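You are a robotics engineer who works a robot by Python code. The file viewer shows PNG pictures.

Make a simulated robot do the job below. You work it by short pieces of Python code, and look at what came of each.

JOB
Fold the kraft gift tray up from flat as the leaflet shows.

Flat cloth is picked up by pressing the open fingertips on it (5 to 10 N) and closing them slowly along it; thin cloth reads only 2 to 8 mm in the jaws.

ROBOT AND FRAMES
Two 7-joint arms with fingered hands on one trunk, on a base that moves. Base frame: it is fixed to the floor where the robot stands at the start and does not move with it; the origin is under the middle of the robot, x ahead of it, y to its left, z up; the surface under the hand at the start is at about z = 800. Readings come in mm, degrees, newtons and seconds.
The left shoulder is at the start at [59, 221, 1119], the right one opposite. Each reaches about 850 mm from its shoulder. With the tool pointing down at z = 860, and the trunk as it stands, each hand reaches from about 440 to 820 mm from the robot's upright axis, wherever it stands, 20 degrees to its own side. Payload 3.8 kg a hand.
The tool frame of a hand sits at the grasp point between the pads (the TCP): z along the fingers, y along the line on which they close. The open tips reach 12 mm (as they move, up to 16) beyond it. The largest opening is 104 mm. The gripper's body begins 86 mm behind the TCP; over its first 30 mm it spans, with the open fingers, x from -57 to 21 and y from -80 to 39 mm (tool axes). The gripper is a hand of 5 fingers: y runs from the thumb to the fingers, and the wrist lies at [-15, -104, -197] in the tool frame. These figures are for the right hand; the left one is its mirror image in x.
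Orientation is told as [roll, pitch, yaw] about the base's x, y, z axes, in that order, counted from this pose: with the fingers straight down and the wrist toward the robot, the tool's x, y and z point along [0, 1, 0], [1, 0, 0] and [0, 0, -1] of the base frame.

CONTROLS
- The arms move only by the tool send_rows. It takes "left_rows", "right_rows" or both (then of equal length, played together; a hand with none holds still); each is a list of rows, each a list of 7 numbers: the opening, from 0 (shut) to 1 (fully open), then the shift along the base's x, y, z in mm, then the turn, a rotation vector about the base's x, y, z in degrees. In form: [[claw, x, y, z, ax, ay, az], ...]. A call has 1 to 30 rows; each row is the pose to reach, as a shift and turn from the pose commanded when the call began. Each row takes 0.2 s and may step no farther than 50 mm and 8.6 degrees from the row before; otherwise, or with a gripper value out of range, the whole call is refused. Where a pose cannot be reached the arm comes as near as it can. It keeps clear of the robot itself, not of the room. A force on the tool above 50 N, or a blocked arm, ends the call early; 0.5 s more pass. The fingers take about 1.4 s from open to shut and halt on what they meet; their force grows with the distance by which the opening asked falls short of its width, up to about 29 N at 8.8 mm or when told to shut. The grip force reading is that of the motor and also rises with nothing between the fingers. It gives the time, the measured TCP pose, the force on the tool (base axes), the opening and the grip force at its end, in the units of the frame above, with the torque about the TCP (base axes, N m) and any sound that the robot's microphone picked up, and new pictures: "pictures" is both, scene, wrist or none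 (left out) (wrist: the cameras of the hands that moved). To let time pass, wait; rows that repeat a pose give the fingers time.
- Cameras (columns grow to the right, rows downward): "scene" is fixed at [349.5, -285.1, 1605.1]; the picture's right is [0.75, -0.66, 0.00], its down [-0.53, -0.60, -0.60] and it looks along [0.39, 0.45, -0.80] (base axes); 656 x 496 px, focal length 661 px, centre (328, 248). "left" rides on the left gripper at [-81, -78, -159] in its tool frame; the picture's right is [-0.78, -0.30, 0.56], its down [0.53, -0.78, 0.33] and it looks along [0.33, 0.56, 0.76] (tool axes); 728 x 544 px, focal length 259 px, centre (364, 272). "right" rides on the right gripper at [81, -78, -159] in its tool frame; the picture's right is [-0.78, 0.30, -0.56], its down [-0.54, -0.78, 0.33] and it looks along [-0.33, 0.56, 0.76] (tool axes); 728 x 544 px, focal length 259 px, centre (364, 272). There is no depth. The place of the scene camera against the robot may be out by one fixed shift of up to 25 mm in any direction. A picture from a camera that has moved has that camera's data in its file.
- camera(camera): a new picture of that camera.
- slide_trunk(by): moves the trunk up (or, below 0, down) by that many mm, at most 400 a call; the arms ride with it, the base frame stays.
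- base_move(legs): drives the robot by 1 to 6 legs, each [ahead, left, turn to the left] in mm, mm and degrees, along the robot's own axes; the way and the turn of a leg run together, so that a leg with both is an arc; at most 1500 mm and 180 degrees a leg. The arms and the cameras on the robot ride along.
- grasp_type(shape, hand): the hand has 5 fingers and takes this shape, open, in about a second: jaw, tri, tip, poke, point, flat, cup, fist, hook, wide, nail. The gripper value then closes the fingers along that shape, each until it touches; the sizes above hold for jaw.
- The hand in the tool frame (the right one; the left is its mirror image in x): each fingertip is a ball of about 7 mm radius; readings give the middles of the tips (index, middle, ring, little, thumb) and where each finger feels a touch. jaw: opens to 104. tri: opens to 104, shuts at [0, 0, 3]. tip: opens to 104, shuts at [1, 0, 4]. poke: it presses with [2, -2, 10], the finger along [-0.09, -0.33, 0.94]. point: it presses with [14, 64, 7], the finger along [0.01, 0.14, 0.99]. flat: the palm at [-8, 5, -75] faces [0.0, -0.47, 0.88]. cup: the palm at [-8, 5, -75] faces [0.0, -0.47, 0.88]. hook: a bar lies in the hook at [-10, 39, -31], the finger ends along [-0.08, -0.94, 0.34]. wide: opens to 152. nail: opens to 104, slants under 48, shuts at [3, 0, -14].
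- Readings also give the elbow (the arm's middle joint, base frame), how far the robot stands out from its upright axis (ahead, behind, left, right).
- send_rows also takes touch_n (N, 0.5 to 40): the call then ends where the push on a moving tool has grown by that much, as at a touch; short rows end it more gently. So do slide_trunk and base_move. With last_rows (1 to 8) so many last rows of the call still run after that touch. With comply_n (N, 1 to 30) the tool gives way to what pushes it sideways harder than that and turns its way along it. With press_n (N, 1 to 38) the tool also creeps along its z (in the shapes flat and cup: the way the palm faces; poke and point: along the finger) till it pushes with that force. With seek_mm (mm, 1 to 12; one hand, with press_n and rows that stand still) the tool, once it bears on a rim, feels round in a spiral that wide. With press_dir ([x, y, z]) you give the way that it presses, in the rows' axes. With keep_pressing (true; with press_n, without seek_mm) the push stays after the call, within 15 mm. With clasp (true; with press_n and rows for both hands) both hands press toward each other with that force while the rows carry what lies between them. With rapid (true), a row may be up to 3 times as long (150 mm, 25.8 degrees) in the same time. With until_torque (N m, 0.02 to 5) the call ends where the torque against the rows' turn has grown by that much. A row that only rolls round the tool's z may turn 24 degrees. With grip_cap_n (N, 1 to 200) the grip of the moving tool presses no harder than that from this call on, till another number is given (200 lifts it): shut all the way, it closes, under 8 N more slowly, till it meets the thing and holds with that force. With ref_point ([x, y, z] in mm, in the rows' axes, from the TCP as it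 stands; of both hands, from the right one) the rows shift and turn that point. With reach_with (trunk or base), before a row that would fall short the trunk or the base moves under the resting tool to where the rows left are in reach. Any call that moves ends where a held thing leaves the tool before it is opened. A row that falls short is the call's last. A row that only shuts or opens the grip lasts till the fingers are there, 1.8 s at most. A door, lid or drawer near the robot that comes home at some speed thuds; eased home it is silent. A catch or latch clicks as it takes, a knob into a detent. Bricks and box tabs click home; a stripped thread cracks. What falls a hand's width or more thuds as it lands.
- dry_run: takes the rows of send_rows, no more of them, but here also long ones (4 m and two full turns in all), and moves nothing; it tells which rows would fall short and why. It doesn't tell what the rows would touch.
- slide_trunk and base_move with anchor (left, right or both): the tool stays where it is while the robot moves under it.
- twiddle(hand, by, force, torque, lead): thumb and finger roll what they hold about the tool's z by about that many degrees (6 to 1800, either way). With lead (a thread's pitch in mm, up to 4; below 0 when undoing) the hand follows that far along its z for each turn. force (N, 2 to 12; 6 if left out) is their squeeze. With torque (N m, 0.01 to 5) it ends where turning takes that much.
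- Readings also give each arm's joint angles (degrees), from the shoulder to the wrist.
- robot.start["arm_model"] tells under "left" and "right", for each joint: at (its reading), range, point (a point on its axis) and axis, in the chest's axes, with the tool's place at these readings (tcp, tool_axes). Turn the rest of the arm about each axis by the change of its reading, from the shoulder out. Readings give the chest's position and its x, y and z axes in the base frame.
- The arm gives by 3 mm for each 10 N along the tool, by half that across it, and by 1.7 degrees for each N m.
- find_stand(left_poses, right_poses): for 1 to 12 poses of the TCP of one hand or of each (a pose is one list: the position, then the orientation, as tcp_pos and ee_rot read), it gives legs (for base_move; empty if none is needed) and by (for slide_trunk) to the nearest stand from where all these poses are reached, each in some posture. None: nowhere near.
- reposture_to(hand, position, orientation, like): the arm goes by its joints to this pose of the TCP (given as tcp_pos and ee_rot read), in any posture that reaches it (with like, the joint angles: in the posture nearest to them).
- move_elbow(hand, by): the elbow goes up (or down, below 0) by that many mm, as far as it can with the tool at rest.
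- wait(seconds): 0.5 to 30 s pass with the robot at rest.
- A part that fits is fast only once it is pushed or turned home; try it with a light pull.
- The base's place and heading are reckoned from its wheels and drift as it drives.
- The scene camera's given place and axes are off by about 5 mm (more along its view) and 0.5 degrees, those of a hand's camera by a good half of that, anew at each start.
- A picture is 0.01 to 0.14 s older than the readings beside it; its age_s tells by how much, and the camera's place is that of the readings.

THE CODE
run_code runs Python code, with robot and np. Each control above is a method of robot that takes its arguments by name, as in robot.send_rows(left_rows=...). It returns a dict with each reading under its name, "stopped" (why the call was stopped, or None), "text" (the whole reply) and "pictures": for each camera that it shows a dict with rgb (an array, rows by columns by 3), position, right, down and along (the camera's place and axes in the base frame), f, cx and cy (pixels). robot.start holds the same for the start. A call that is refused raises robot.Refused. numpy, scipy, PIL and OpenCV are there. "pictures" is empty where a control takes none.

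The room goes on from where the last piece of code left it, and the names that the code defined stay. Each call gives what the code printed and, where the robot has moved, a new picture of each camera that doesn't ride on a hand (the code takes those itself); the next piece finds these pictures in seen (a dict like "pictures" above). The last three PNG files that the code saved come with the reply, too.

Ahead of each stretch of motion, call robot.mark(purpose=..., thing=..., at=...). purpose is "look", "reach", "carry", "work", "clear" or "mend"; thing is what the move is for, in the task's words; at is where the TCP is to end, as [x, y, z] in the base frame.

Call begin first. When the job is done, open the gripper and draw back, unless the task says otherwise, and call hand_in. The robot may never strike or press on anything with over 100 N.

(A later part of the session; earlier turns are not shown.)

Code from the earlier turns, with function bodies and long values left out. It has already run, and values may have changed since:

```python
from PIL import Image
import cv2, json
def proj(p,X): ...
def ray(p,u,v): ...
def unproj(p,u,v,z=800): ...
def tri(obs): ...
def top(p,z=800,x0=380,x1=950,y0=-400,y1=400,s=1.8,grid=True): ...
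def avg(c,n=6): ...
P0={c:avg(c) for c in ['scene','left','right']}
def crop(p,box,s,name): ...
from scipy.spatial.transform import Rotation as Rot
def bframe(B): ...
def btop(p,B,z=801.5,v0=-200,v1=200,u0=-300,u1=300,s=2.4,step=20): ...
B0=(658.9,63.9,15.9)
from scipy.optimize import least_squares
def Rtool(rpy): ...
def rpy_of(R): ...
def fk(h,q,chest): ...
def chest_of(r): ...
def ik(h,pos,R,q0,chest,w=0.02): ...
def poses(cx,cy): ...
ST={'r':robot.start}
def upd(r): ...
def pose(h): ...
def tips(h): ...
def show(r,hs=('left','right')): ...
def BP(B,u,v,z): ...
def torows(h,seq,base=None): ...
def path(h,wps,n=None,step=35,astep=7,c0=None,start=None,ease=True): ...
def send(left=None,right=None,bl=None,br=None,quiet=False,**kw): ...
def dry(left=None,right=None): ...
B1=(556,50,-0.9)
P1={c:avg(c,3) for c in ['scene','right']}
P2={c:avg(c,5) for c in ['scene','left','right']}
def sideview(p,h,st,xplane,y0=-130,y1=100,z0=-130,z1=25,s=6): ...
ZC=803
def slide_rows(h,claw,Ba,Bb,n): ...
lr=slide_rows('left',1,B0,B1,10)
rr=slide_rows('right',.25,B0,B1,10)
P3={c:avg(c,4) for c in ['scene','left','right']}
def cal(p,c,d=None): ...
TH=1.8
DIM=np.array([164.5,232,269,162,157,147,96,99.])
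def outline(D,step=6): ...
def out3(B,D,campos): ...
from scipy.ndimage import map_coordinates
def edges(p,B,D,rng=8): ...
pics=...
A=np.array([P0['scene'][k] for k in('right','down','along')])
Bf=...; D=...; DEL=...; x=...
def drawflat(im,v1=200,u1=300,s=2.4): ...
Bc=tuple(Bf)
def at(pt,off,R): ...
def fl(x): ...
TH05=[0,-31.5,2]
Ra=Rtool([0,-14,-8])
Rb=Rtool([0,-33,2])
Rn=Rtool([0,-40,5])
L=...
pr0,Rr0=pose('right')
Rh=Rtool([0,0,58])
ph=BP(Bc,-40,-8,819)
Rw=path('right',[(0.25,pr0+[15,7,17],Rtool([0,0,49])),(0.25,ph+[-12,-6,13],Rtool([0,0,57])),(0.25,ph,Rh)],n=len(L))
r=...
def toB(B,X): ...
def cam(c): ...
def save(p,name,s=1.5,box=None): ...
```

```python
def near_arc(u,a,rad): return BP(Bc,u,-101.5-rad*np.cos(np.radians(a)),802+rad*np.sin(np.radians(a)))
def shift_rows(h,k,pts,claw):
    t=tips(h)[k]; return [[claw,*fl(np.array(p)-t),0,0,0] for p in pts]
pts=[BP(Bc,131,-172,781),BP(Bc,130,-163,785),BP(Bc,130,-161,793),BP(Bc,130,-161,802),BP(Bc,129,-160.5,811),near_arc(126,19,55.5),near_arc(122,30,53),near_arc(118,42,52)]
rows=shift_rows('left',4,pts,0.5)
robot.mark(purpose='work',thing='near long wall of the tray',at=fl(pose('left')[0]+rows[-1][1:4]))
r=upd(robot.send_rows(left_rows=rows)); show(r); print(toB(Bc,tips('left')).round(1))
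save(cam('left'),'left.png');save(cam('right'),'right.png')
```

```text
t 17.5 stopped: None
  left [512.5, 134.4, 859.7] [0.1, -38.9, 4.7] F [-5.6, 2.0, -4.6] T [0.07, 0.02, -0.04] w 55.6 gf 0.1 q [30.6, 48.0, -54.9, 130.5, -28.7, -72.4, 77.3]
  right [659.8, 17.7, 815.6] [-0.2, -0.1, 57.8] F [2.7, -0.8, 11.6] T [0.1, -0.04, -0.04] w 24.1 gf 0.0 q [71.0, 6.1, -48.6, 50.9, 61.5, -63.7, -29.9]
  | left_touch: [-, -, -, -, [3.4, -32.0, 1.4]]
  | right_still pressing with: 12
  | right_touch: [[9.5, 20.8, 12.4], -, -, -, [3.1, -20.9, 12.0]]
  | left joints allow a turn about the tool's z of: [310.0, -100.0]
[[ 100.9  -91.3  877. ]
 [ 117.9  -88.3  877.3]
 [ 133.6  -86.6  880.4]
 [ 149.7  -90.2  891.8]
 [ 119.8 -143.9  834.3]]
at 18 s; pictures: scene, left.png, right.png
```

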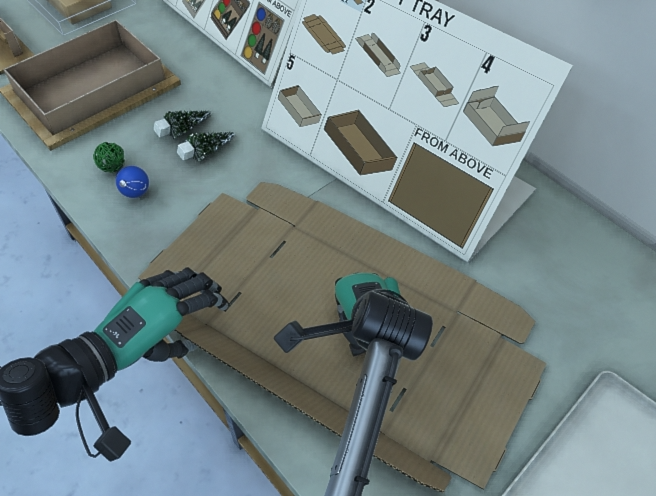

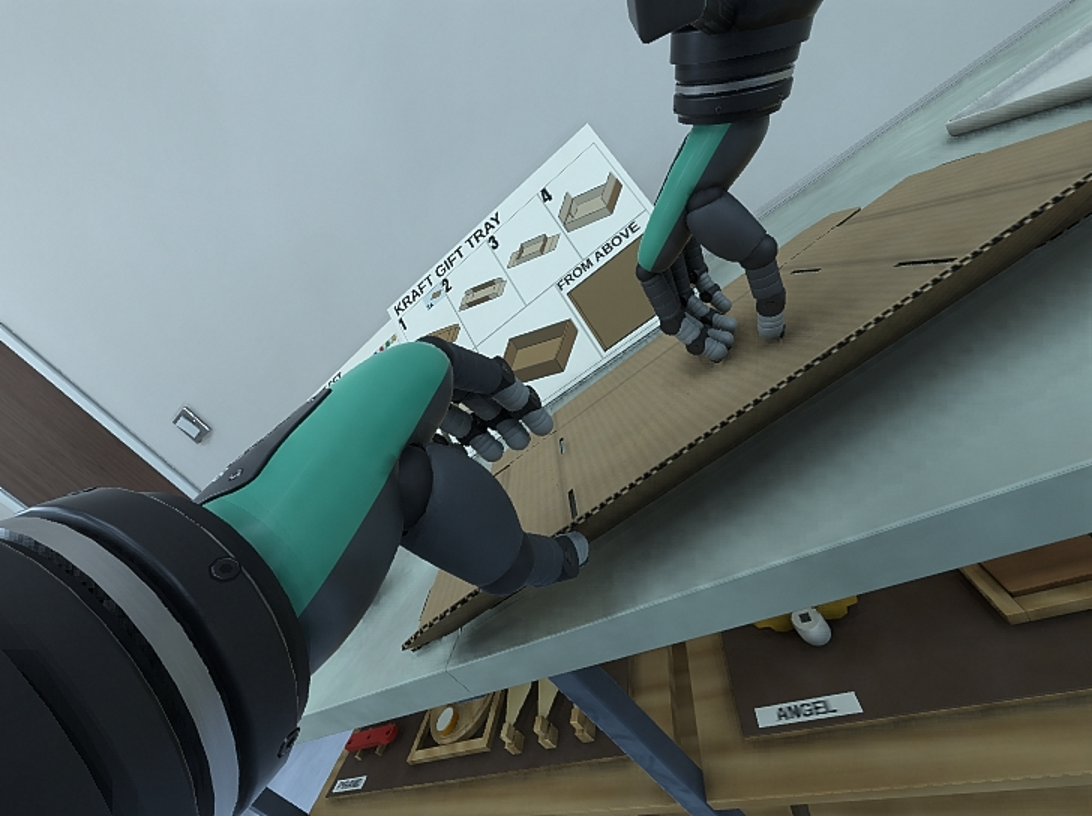

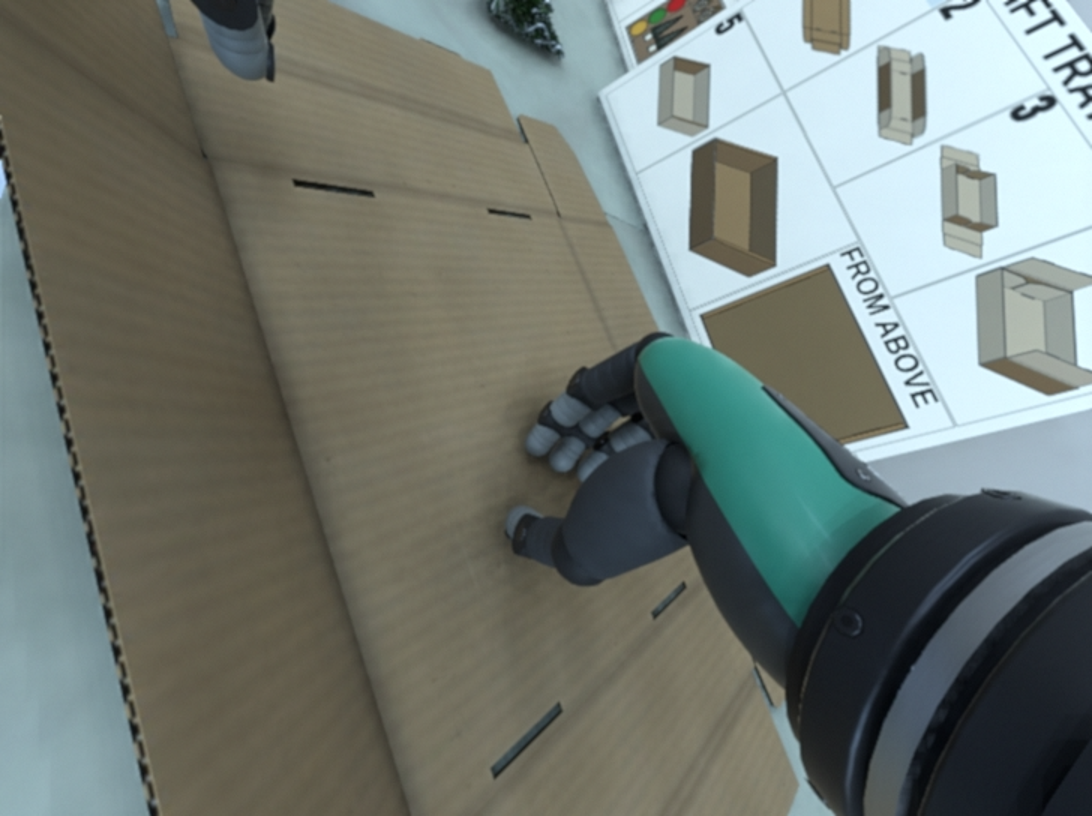

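```python
HV=101.5; UE=135; UW=139; ZM=802
def rotabout(p,ax,deg):
    R=Rot.from_rotvec(np.array(ax,float)*np.radians(deg)).as_matrix(); T=np.eye(4); T[:3,:3]=R; T[:3,3]=np.array(p)-R@np.array(p); return T
def model(B,A,tilt=(0,0,0)):
    """A: N,F long walls; NL,NR,FL,FR ears; L,R end walls; L1,L2,R1,R2 top creases. local coords (v,u,z)"""
    g=lambda k:A.get(k,0); out={}
    T0=np.eye(4); T0[:3,:3]=Rot.from_euler('z',B[2],degrees=True).as_matrix()@Rot.from_euler('xy',tilt[:2],degrees=True).as_matrix(); T0[:3,3]=[B[0],B[1],ZM+tilt[2]]
    def put(n,T,pts): P=np.array([[v,u,0,1] for u,v in pts]); out[n]=(P@T.T)[:,:3]
    put('floor',T0,[(UW,HV),(UW,-HV),(-UW,-HV),(-UW,HV)])
    for su,e in((1,'L'),(-1,'R')):
        for sv,w in((1,'F'),(-1,'N')):
            put('slot'+w+e,T0,[(su*129,sv*36),(su*135,sv*36),(su*135,sv*73),(su*129,sv*73)])
    for sv,w in((1,'F'),(-1,'N')):
        T=T0@rotabout([sv*HV,0,0],[0,-sv,0],g(w))
        put(w,T,[(UE,sv*HV),(UE,sv*164.2),(-UE,sv*164.2),(-UE,sv*HV)])
        for su,e in((1,'L'),(-1,'R')):
            put(w+e,T@rotabout([0,su*UE,0],[su,0,0],g(w+e)),[(su*u,sv*v) for u,v in[(UE,104.5),(UE,162.1),(208,157),(232.2,146.3),(232.2,108),(228,104.5)]])
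    for su,e in((1,'L'),(-1,'R')):
        T=T0@rotabout([0,su*UW,0],[su,0,0],g(e)); put(e,T,[(su*UW,102.5),(su*202,102.5),(su*202,-102.5),(su*UW,-102.5)])
        T=T@rotabout([0,su*202,0],[su,0,0],g(e+'1')); put(e+'1',T,[(su*202,98.8),(su*209,98.5),(su*209,-98.5),(su*202,-98.8)])
        T=T@rotabout([0,su*209,0],[su,0,0],g(e+'2')); put(e+'2',T,[(su*u,v) for u,v in[(209,98.5),(269,95.4),(269,70),(273,69),(273,39),(269,38),(269,-38),(273,-39),(273,-69),(269,-70),(269,-95.4),(209,-98.5)]])
    return out
def overlay(p,M,s=2,box=None,only=None,gam=0.8):
    im=cv2.resize(np.ascontiguousarray(p['rgb']),None,fx=s,fy=s,interpolation=cv2.INTER_CUBIC)
    im=np.clip(255*(im/255.)**gam,0,255).astype(np.uint8)
    for n,P in M.items():
        if only and n not in only: continue
        for i in range(len(P)):
            a,b=P[i],P[(i+1)%len(P)]; k=max(2,int(np.linalg.norm(b-a)/5))
            X=a+(b-a)*np.linspace(0,1,k)[:,None]; X=X[(X-p['position'])@p['along']>15]
            for u,v in (proj(p,X)+.5)*s-.5:
                if -5<u<im.shape[1]+5 and -5<v<im.shape[0]+5: cv2.circle(im,(int(round(u)),int(round(v))),1,(255,255,0),-1)
    if box: im=im[int(box[1]*s):int(box[3]*s),int(box[0]*s):int(box[2]*s)]
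    return im
def look(B,A,tilt=(0,0,0),cs=('scene','left','right'),new=True):
    global PC
    if new: PC={c:cal(avg(c,2),c) for c in ('scene','left','right')}
    M=model(B,A,tilt)
    for c in cs: Image.fromarray(overlay(PC[c],M,s=3 if c=='scene' else 2,box=(60,130,560,496) if c=='scene' else None)).save(c+'.png')
look(Bc,{'N':42})
```

```text
at 18 s; pictures: scene.png, left.png, right.png
```

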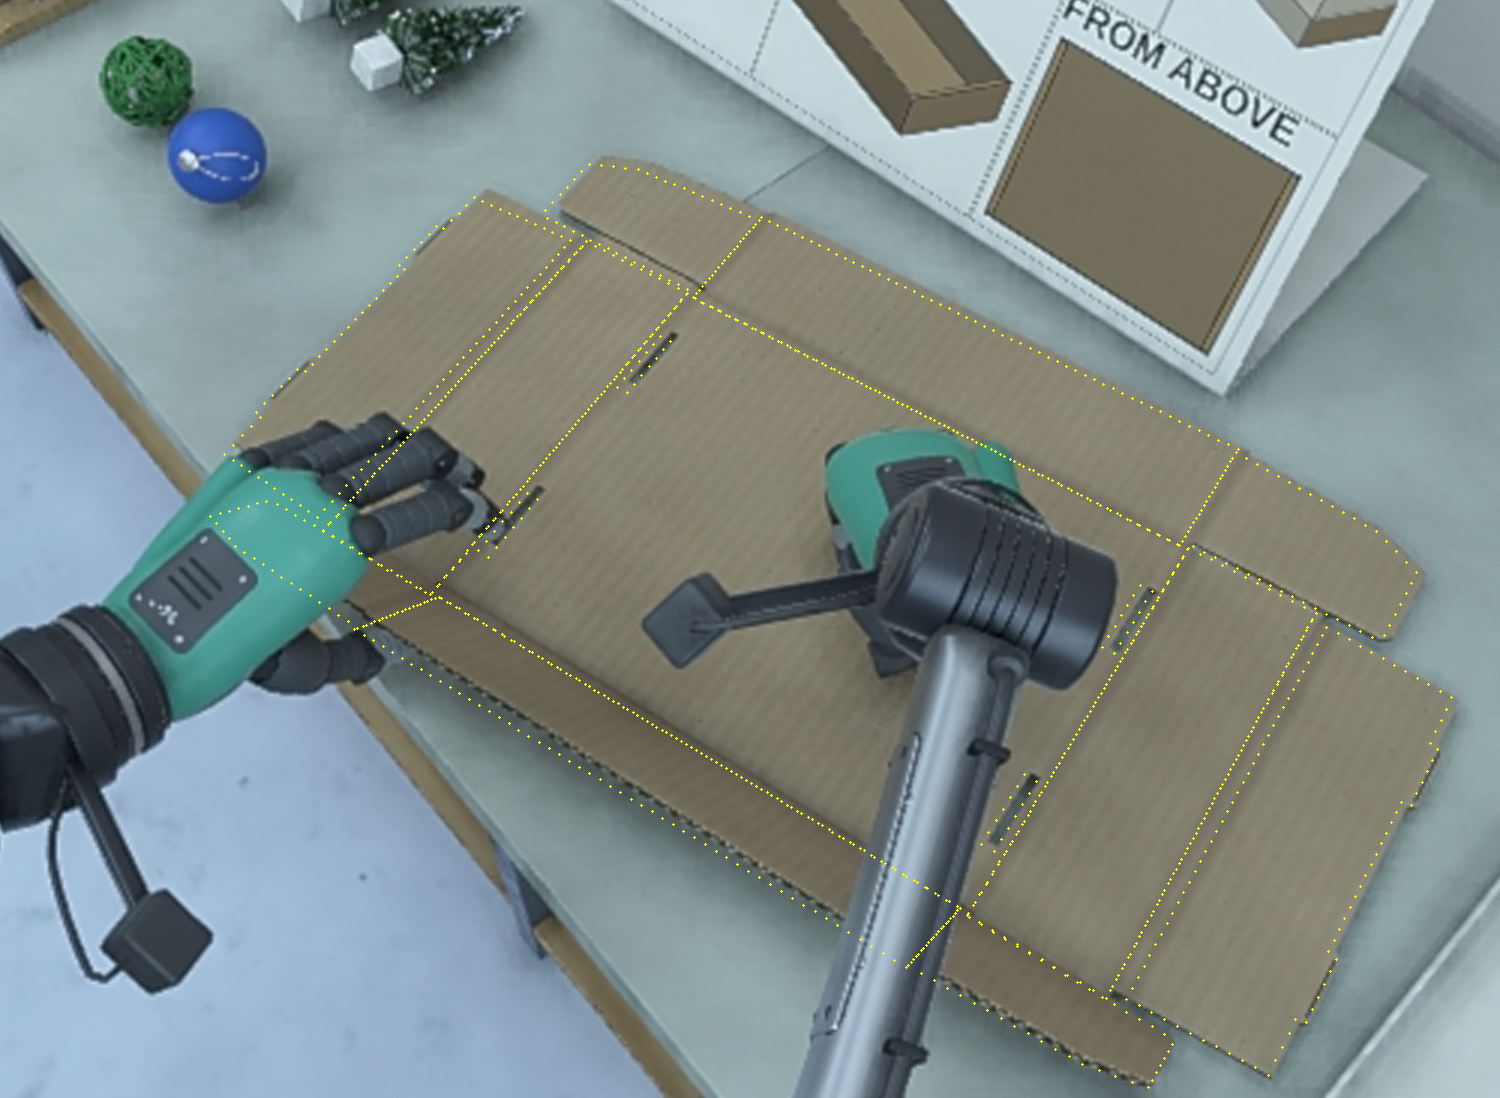

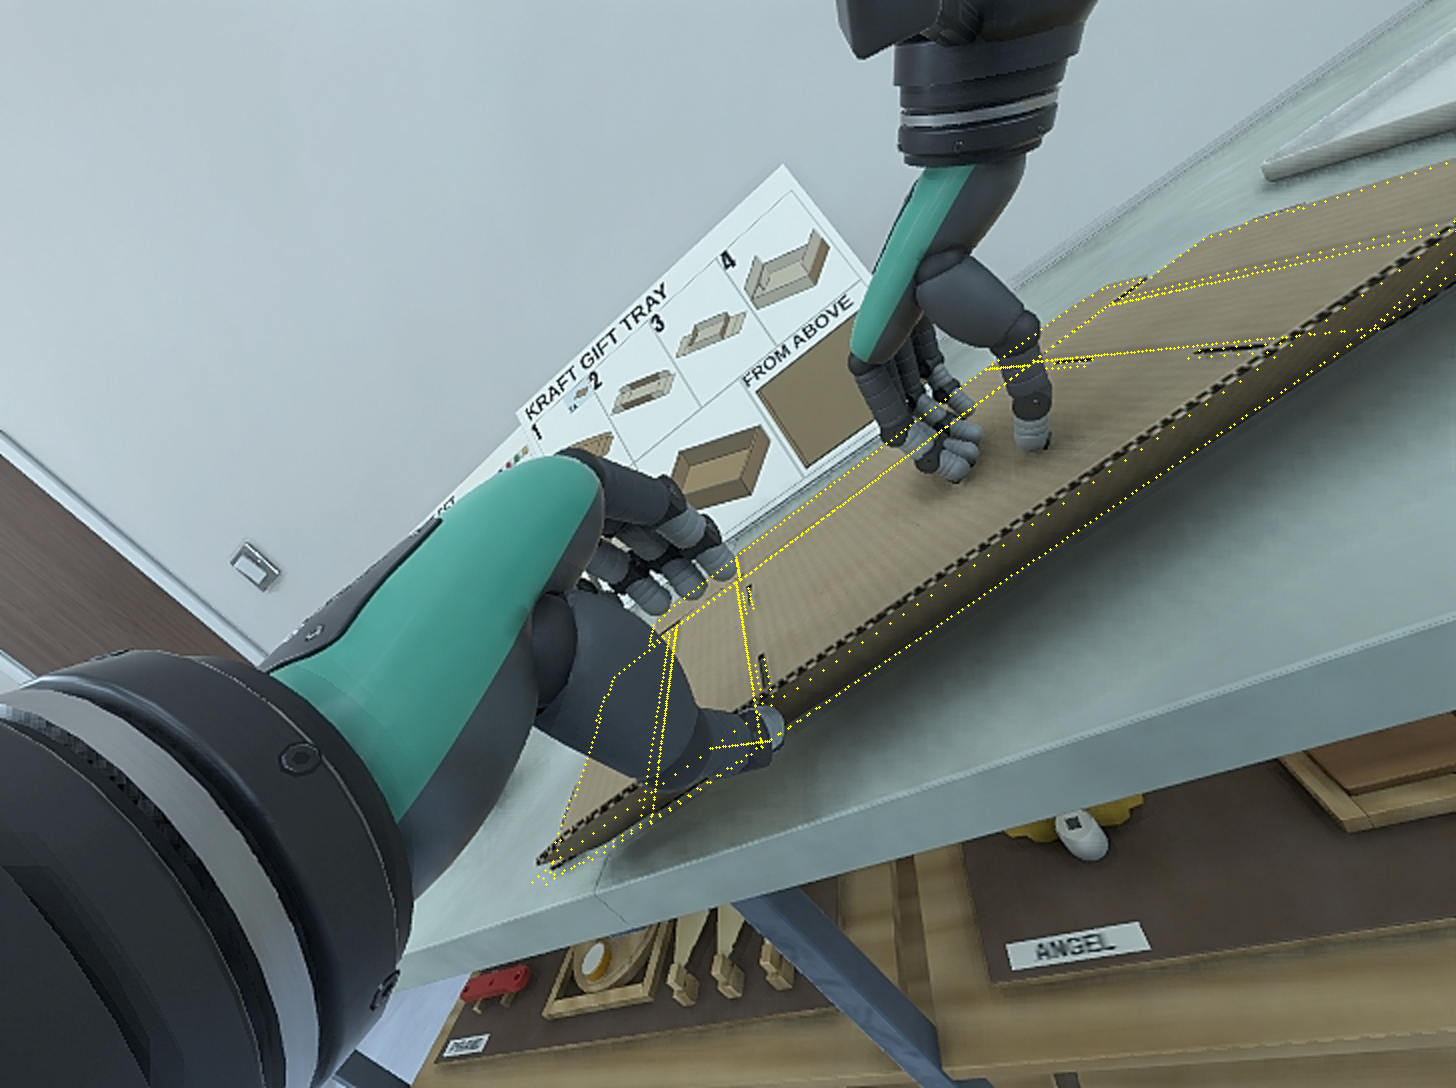

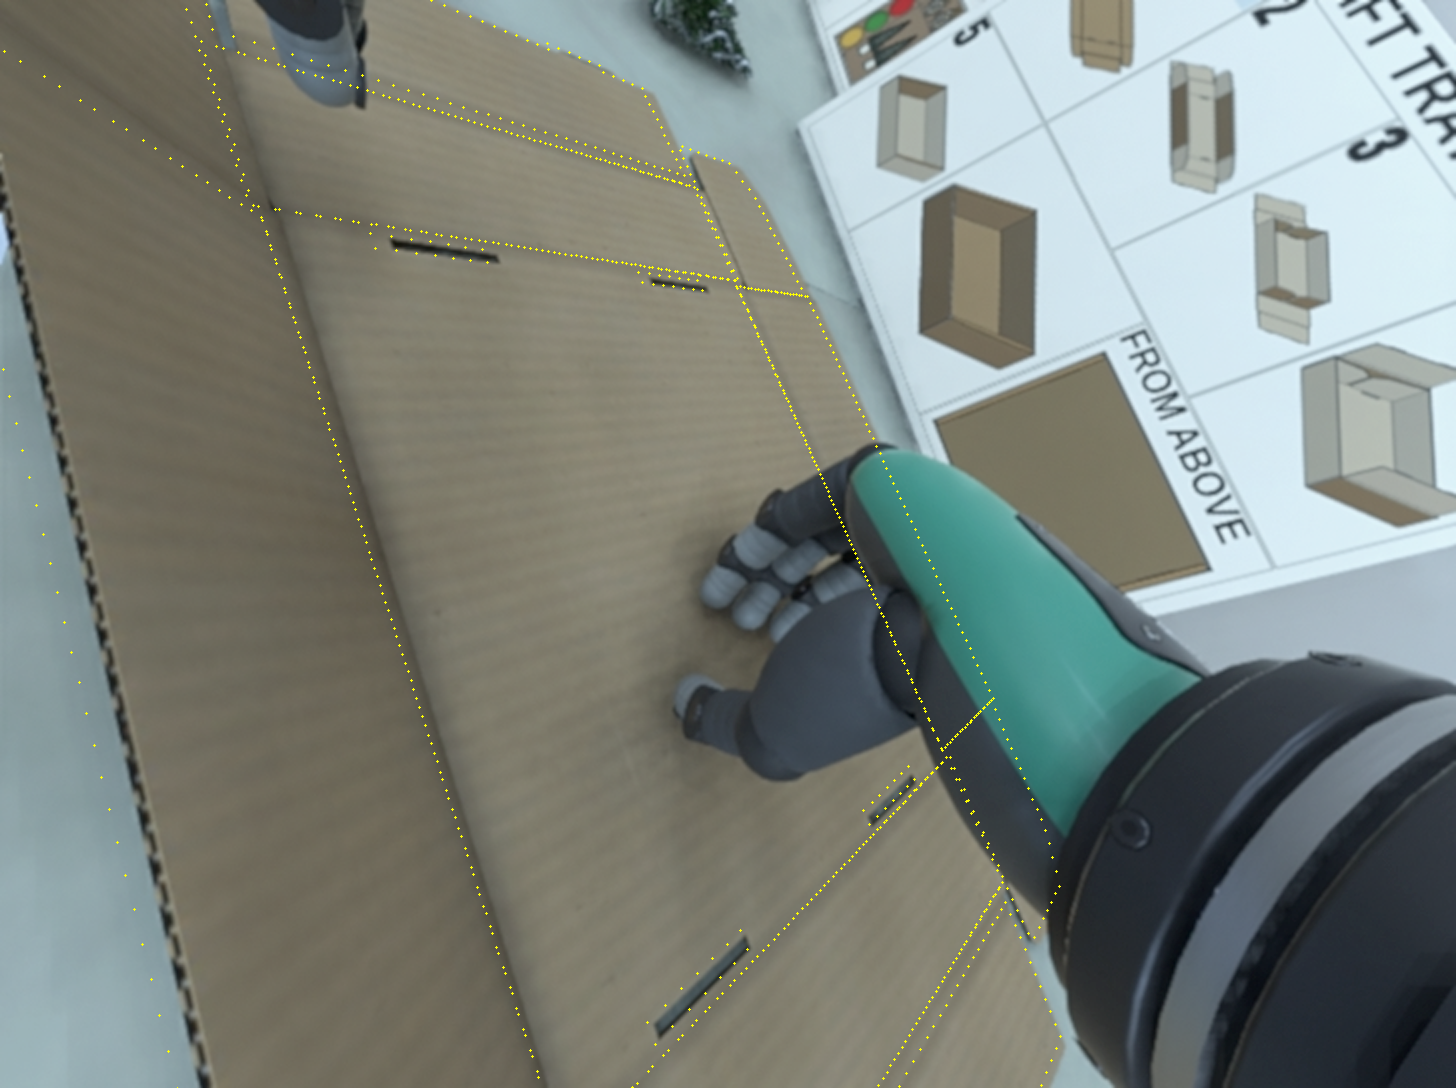

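```python
robot.mark(purpose='work',thing='tray floor (hold down)',at=fl(pose('right')[0]-[0,0,2]))
r=upd(robot.send_rows(right_rows=[[.25,0,0,0,0,0,0]]*3,press_n=24,keep_pressing=True)); show(r)
Bc=(Bf[0]+2.5,Bf[1]-1,15.7)
t=toB(Bc,tips('left'))[4]; print(t)
a0=np.degrees(np.arctan2(t[2]-802,-101.5-t[1])); r0=np.hypot(t[2]-802,-101.5-t[1]); print(a0,r0)
angs=np.linspace(a0,108,8)[1:]
pts=[near_arc(t[0],a,rr) for a,rr in zip(angs,np.linspace(r0,54,8)[1:])]
rows=shift_rows('left',4,pts,0.5)
robot.mark(purpose='work',thing='near long wall of the tray',at=fl(pose('left')[0]+rows[-1][1:4]))
r=upd(robot.send_rows(left_rows=rows+[rows[-1]])); show(r); print(toB(Bc,tips('left')).round(1))
look(Bc,{'N':115})
```

```text
t 19.2 stopped: None
  left [512.4, 134.0, 859.9] [0.0, -39.1, 4.8] F [-2.0, 1.3, -5.7] T [0.04, -0.05, -0.05] w 50.2 gf 0.0 q [30.6, 47.9, -54.9, 130.3, -28.8, -72.3, 77.4]
  right [660.7, 18.4, 815.0] [-0.3, -0.1, 57.8] F [3.8, -3.6, 24.0] T [-0.26, 0.2, -0.02] w 28.6 gf 0.1 q [71.2, 5.7, -48.6, 50.1, 61.4, -63.5, -30.4]
  | left_mean force: [-3.59, 2.44, -5.63]
  | left_touch: [-, -, -, -, [-0.9, -26.7, 1.5]]
  | right_mean force: [3.61, -1.52, 20.46]
  | right_still pressing with: 24
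  | right_touch: [[10.4, 20.9, 12.3], [-6.9, 17.3, 12.2], -, -, [2.2, -25.6, 12.2]]
  | right joints allow a turn about the tool's z of: [110.0, -20.0]
[ 117.40301252 -143.46955027  837.57943768]
40.28941390206411 55.02126439281879
t 21.4 stopped: None
  left [568.1, 150.2, 878.7] [-0.2, -39.0, 4.9] F [-4.7, -0.9, 0.1] T [-0.04, 0.11, 0.01] w 49.7 gf 0.1 q [36.4, 45.8, -50.5, 122.9, -20.5, -67.0, 73.4]
  right [660.0, 17.6, 814.6] [-0.3, -0.1, 58.0] F [3.1, -2.4, 23.5] T [-0.18, 0.16, 0.05] w 25.0 gf 0.0 q [71.2, 5.7, -48.6, 50.0, 61.5, -63.6, -30.6]
  | left_touch: [-, -, -, -, [4.4, -32.3, 10.0]]
  | right_still pressing with: 24
  | right_touch: [[10.4, 22.8, 12.2], -, -, -, [3.4, -23.9, 12.1]]
  | left joints allow a turn about the tool's z of: [290.0, -120.0]
[[102.1 -36.5 896.1]
 [119.1 -33.6 896.3]
 [134.9 -32.  899.4]
 [150.9 -35.7 910.6]
 [117.6 -85.8 856.6]]
at 21 s; pictures: scene, scene.png, left.png, right.png
```

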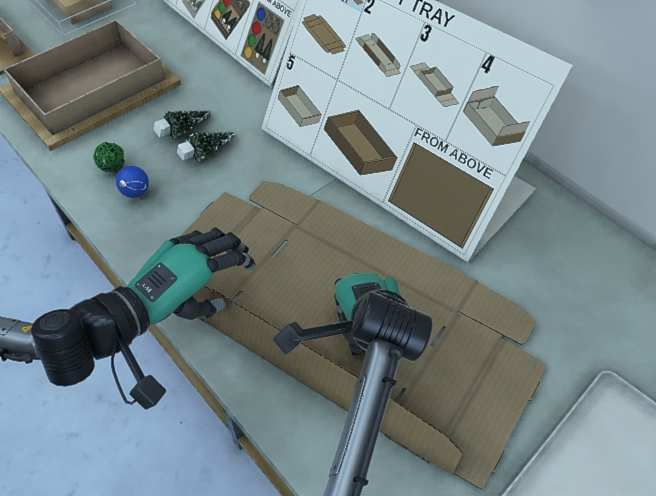

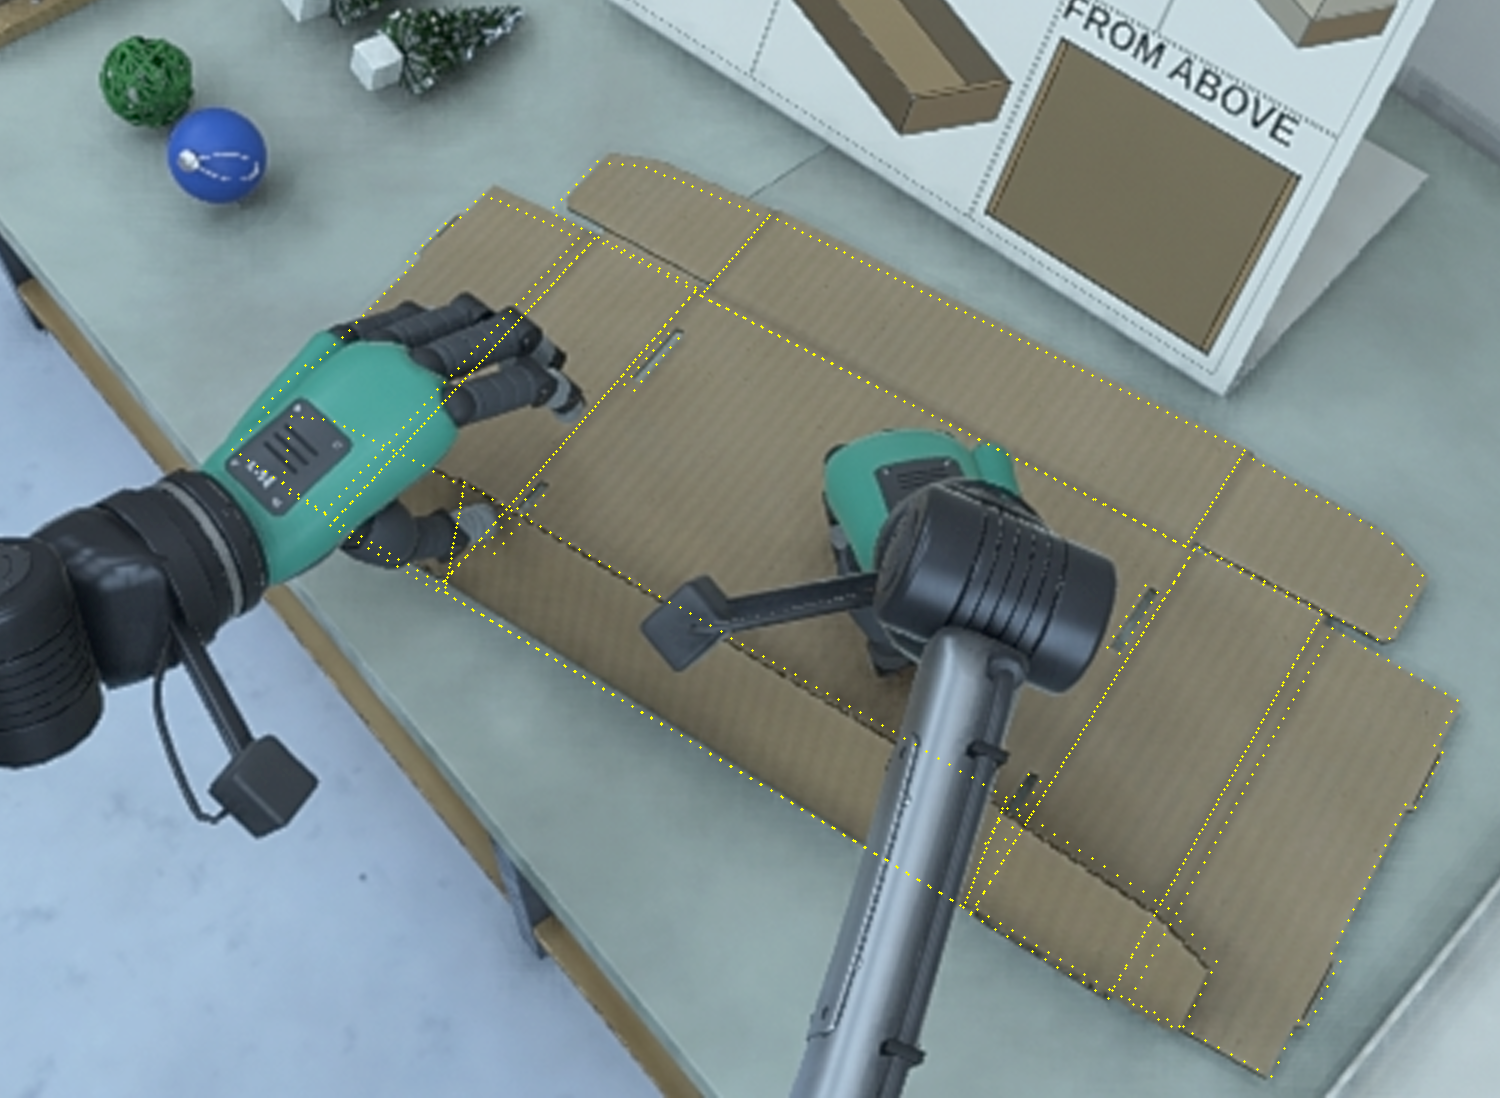

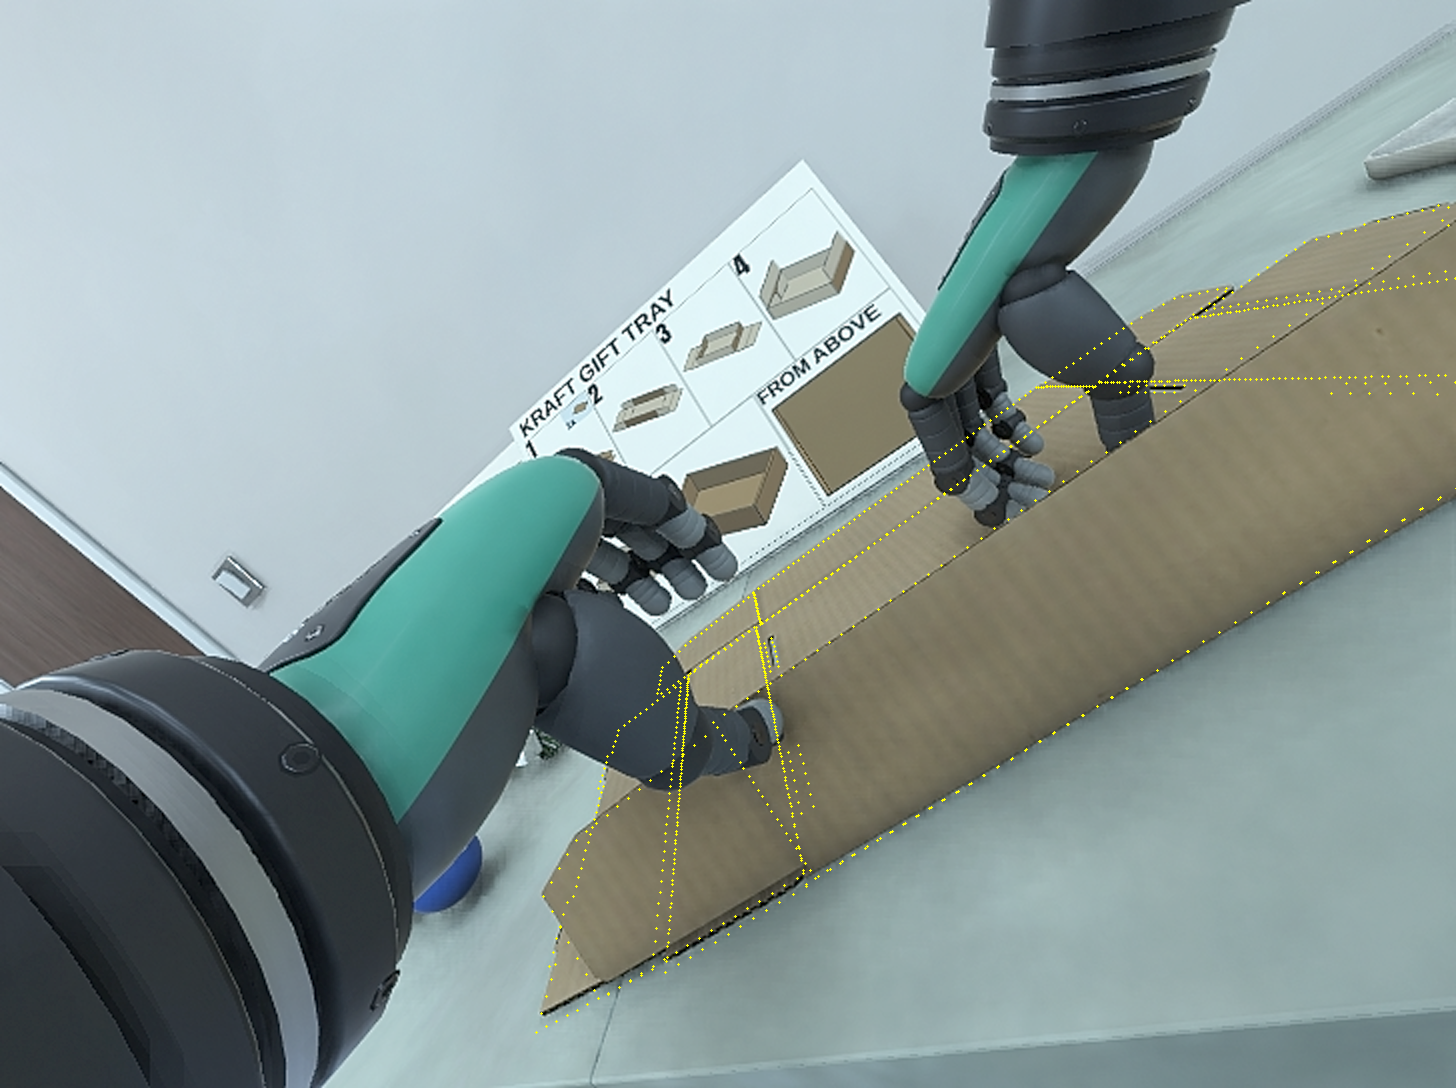

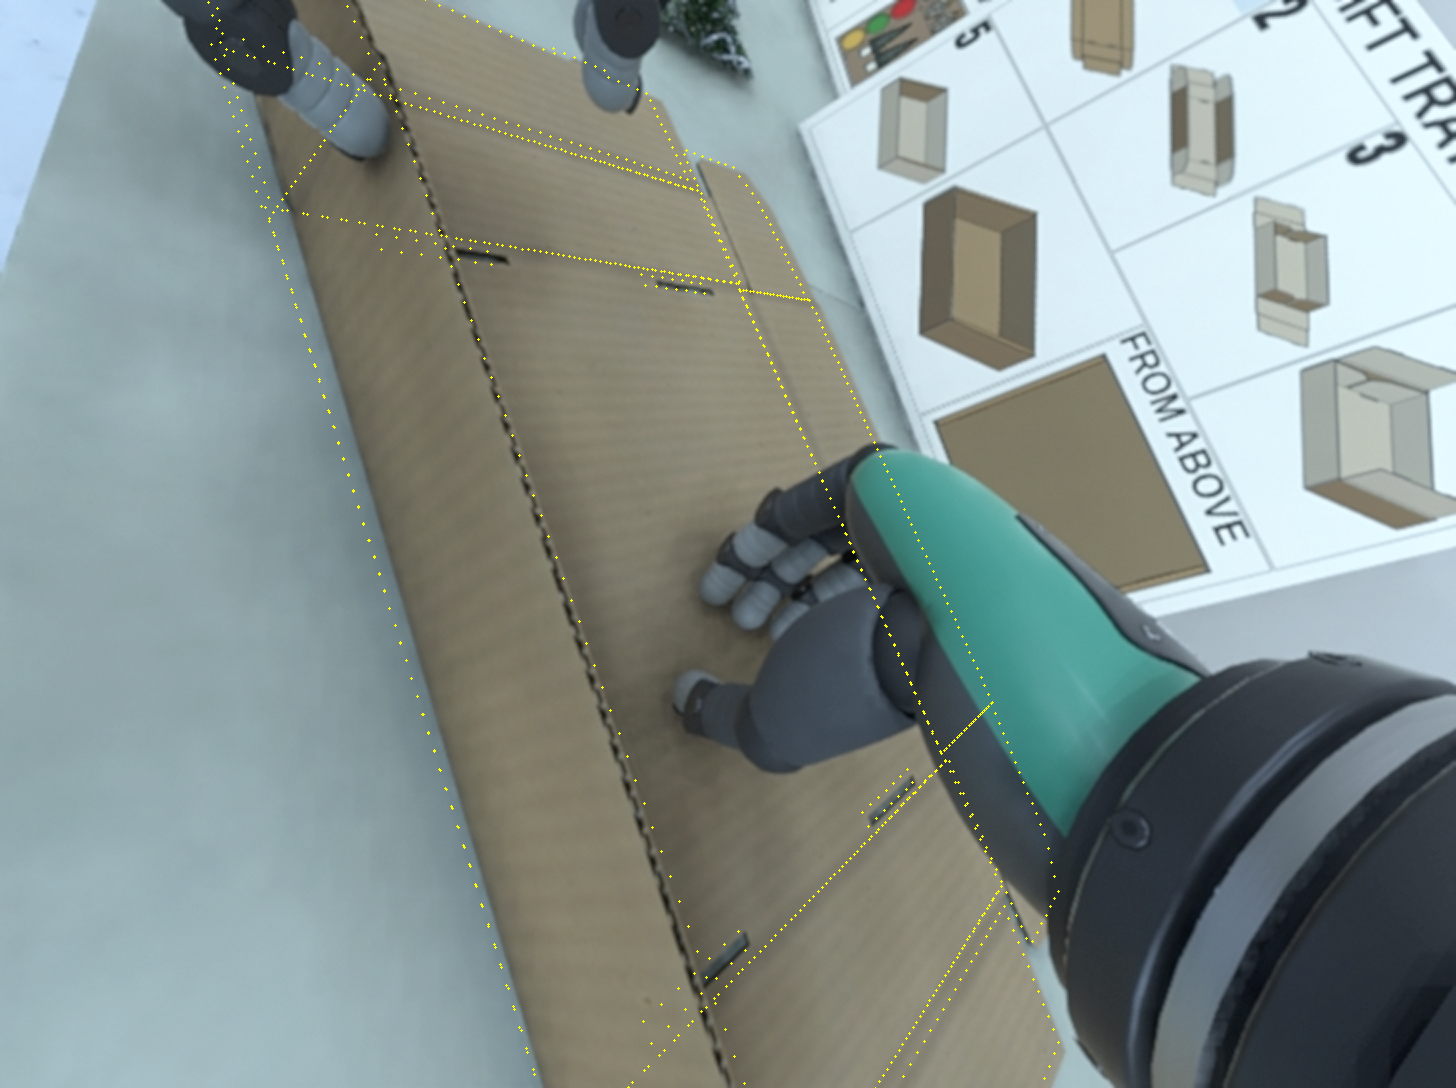

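```python
Bc=(Bf[0]+4,Bf[1]-1.5,15.2)
t=toB(Bc,tips('left'))[4]
pts=[near_arc(t[0],a,55) for a in (92,78,64,56)]
rows=shift_rows('left',4,pts,0.5)
robot.mark(purpose='clear',thing='near long wall of the tray',at=fl(pose('left')[0]+rows[-1][1:4]))
r=upd(robot.send_rows(left_rows=rows)); show(r); print(toB(Bc,tips('left')).round(1))
look(Bc,{'N':75})
```

```text
t 23.5 stopped: None
  left [528.7, 138.2, 866.4] [-0.1, -39.1, 5.0] F [-1.2, -0.3, -0.4] T [-0.03, 0.03, 0.02] w 53.4 gf 0.0 q [32.3, 47.2, -53.3, 128.3, -26.1, -70.8, 76.1]
  right [660.4, 17.9, 814.8] [-0.4, -0.1, 58.1] F [4.4, -1.7, 24.5] T [-0.33, 0.26, 0.11] w 23.6 gf 0.0 q [71.3, 5.5, -48.6, 49.8, 61.5, -63.6, -30.7]
  | left_touch: [-, -, -, -, [1.1, -29.4, 3.8]]
  | right_still pressing with: 24
  | right_touch: [[9.4, 20.5, 11.4], -, -, -, [2.8, -24.2, 11.2]]
  | left joints allow a turn about the tool's z of: [300.0, -110.0]
[[ 101.5  -79.8  883.8]
 [ 118.5  -77.1  884.1]
 [ 134.3  -75.8  887.2]
 [ 150.2  -79.7  898.4]
 [ 117.4 -130.6  841.6]]
at 24 s; pictures: scene, scene.png, left.png, right.png
```

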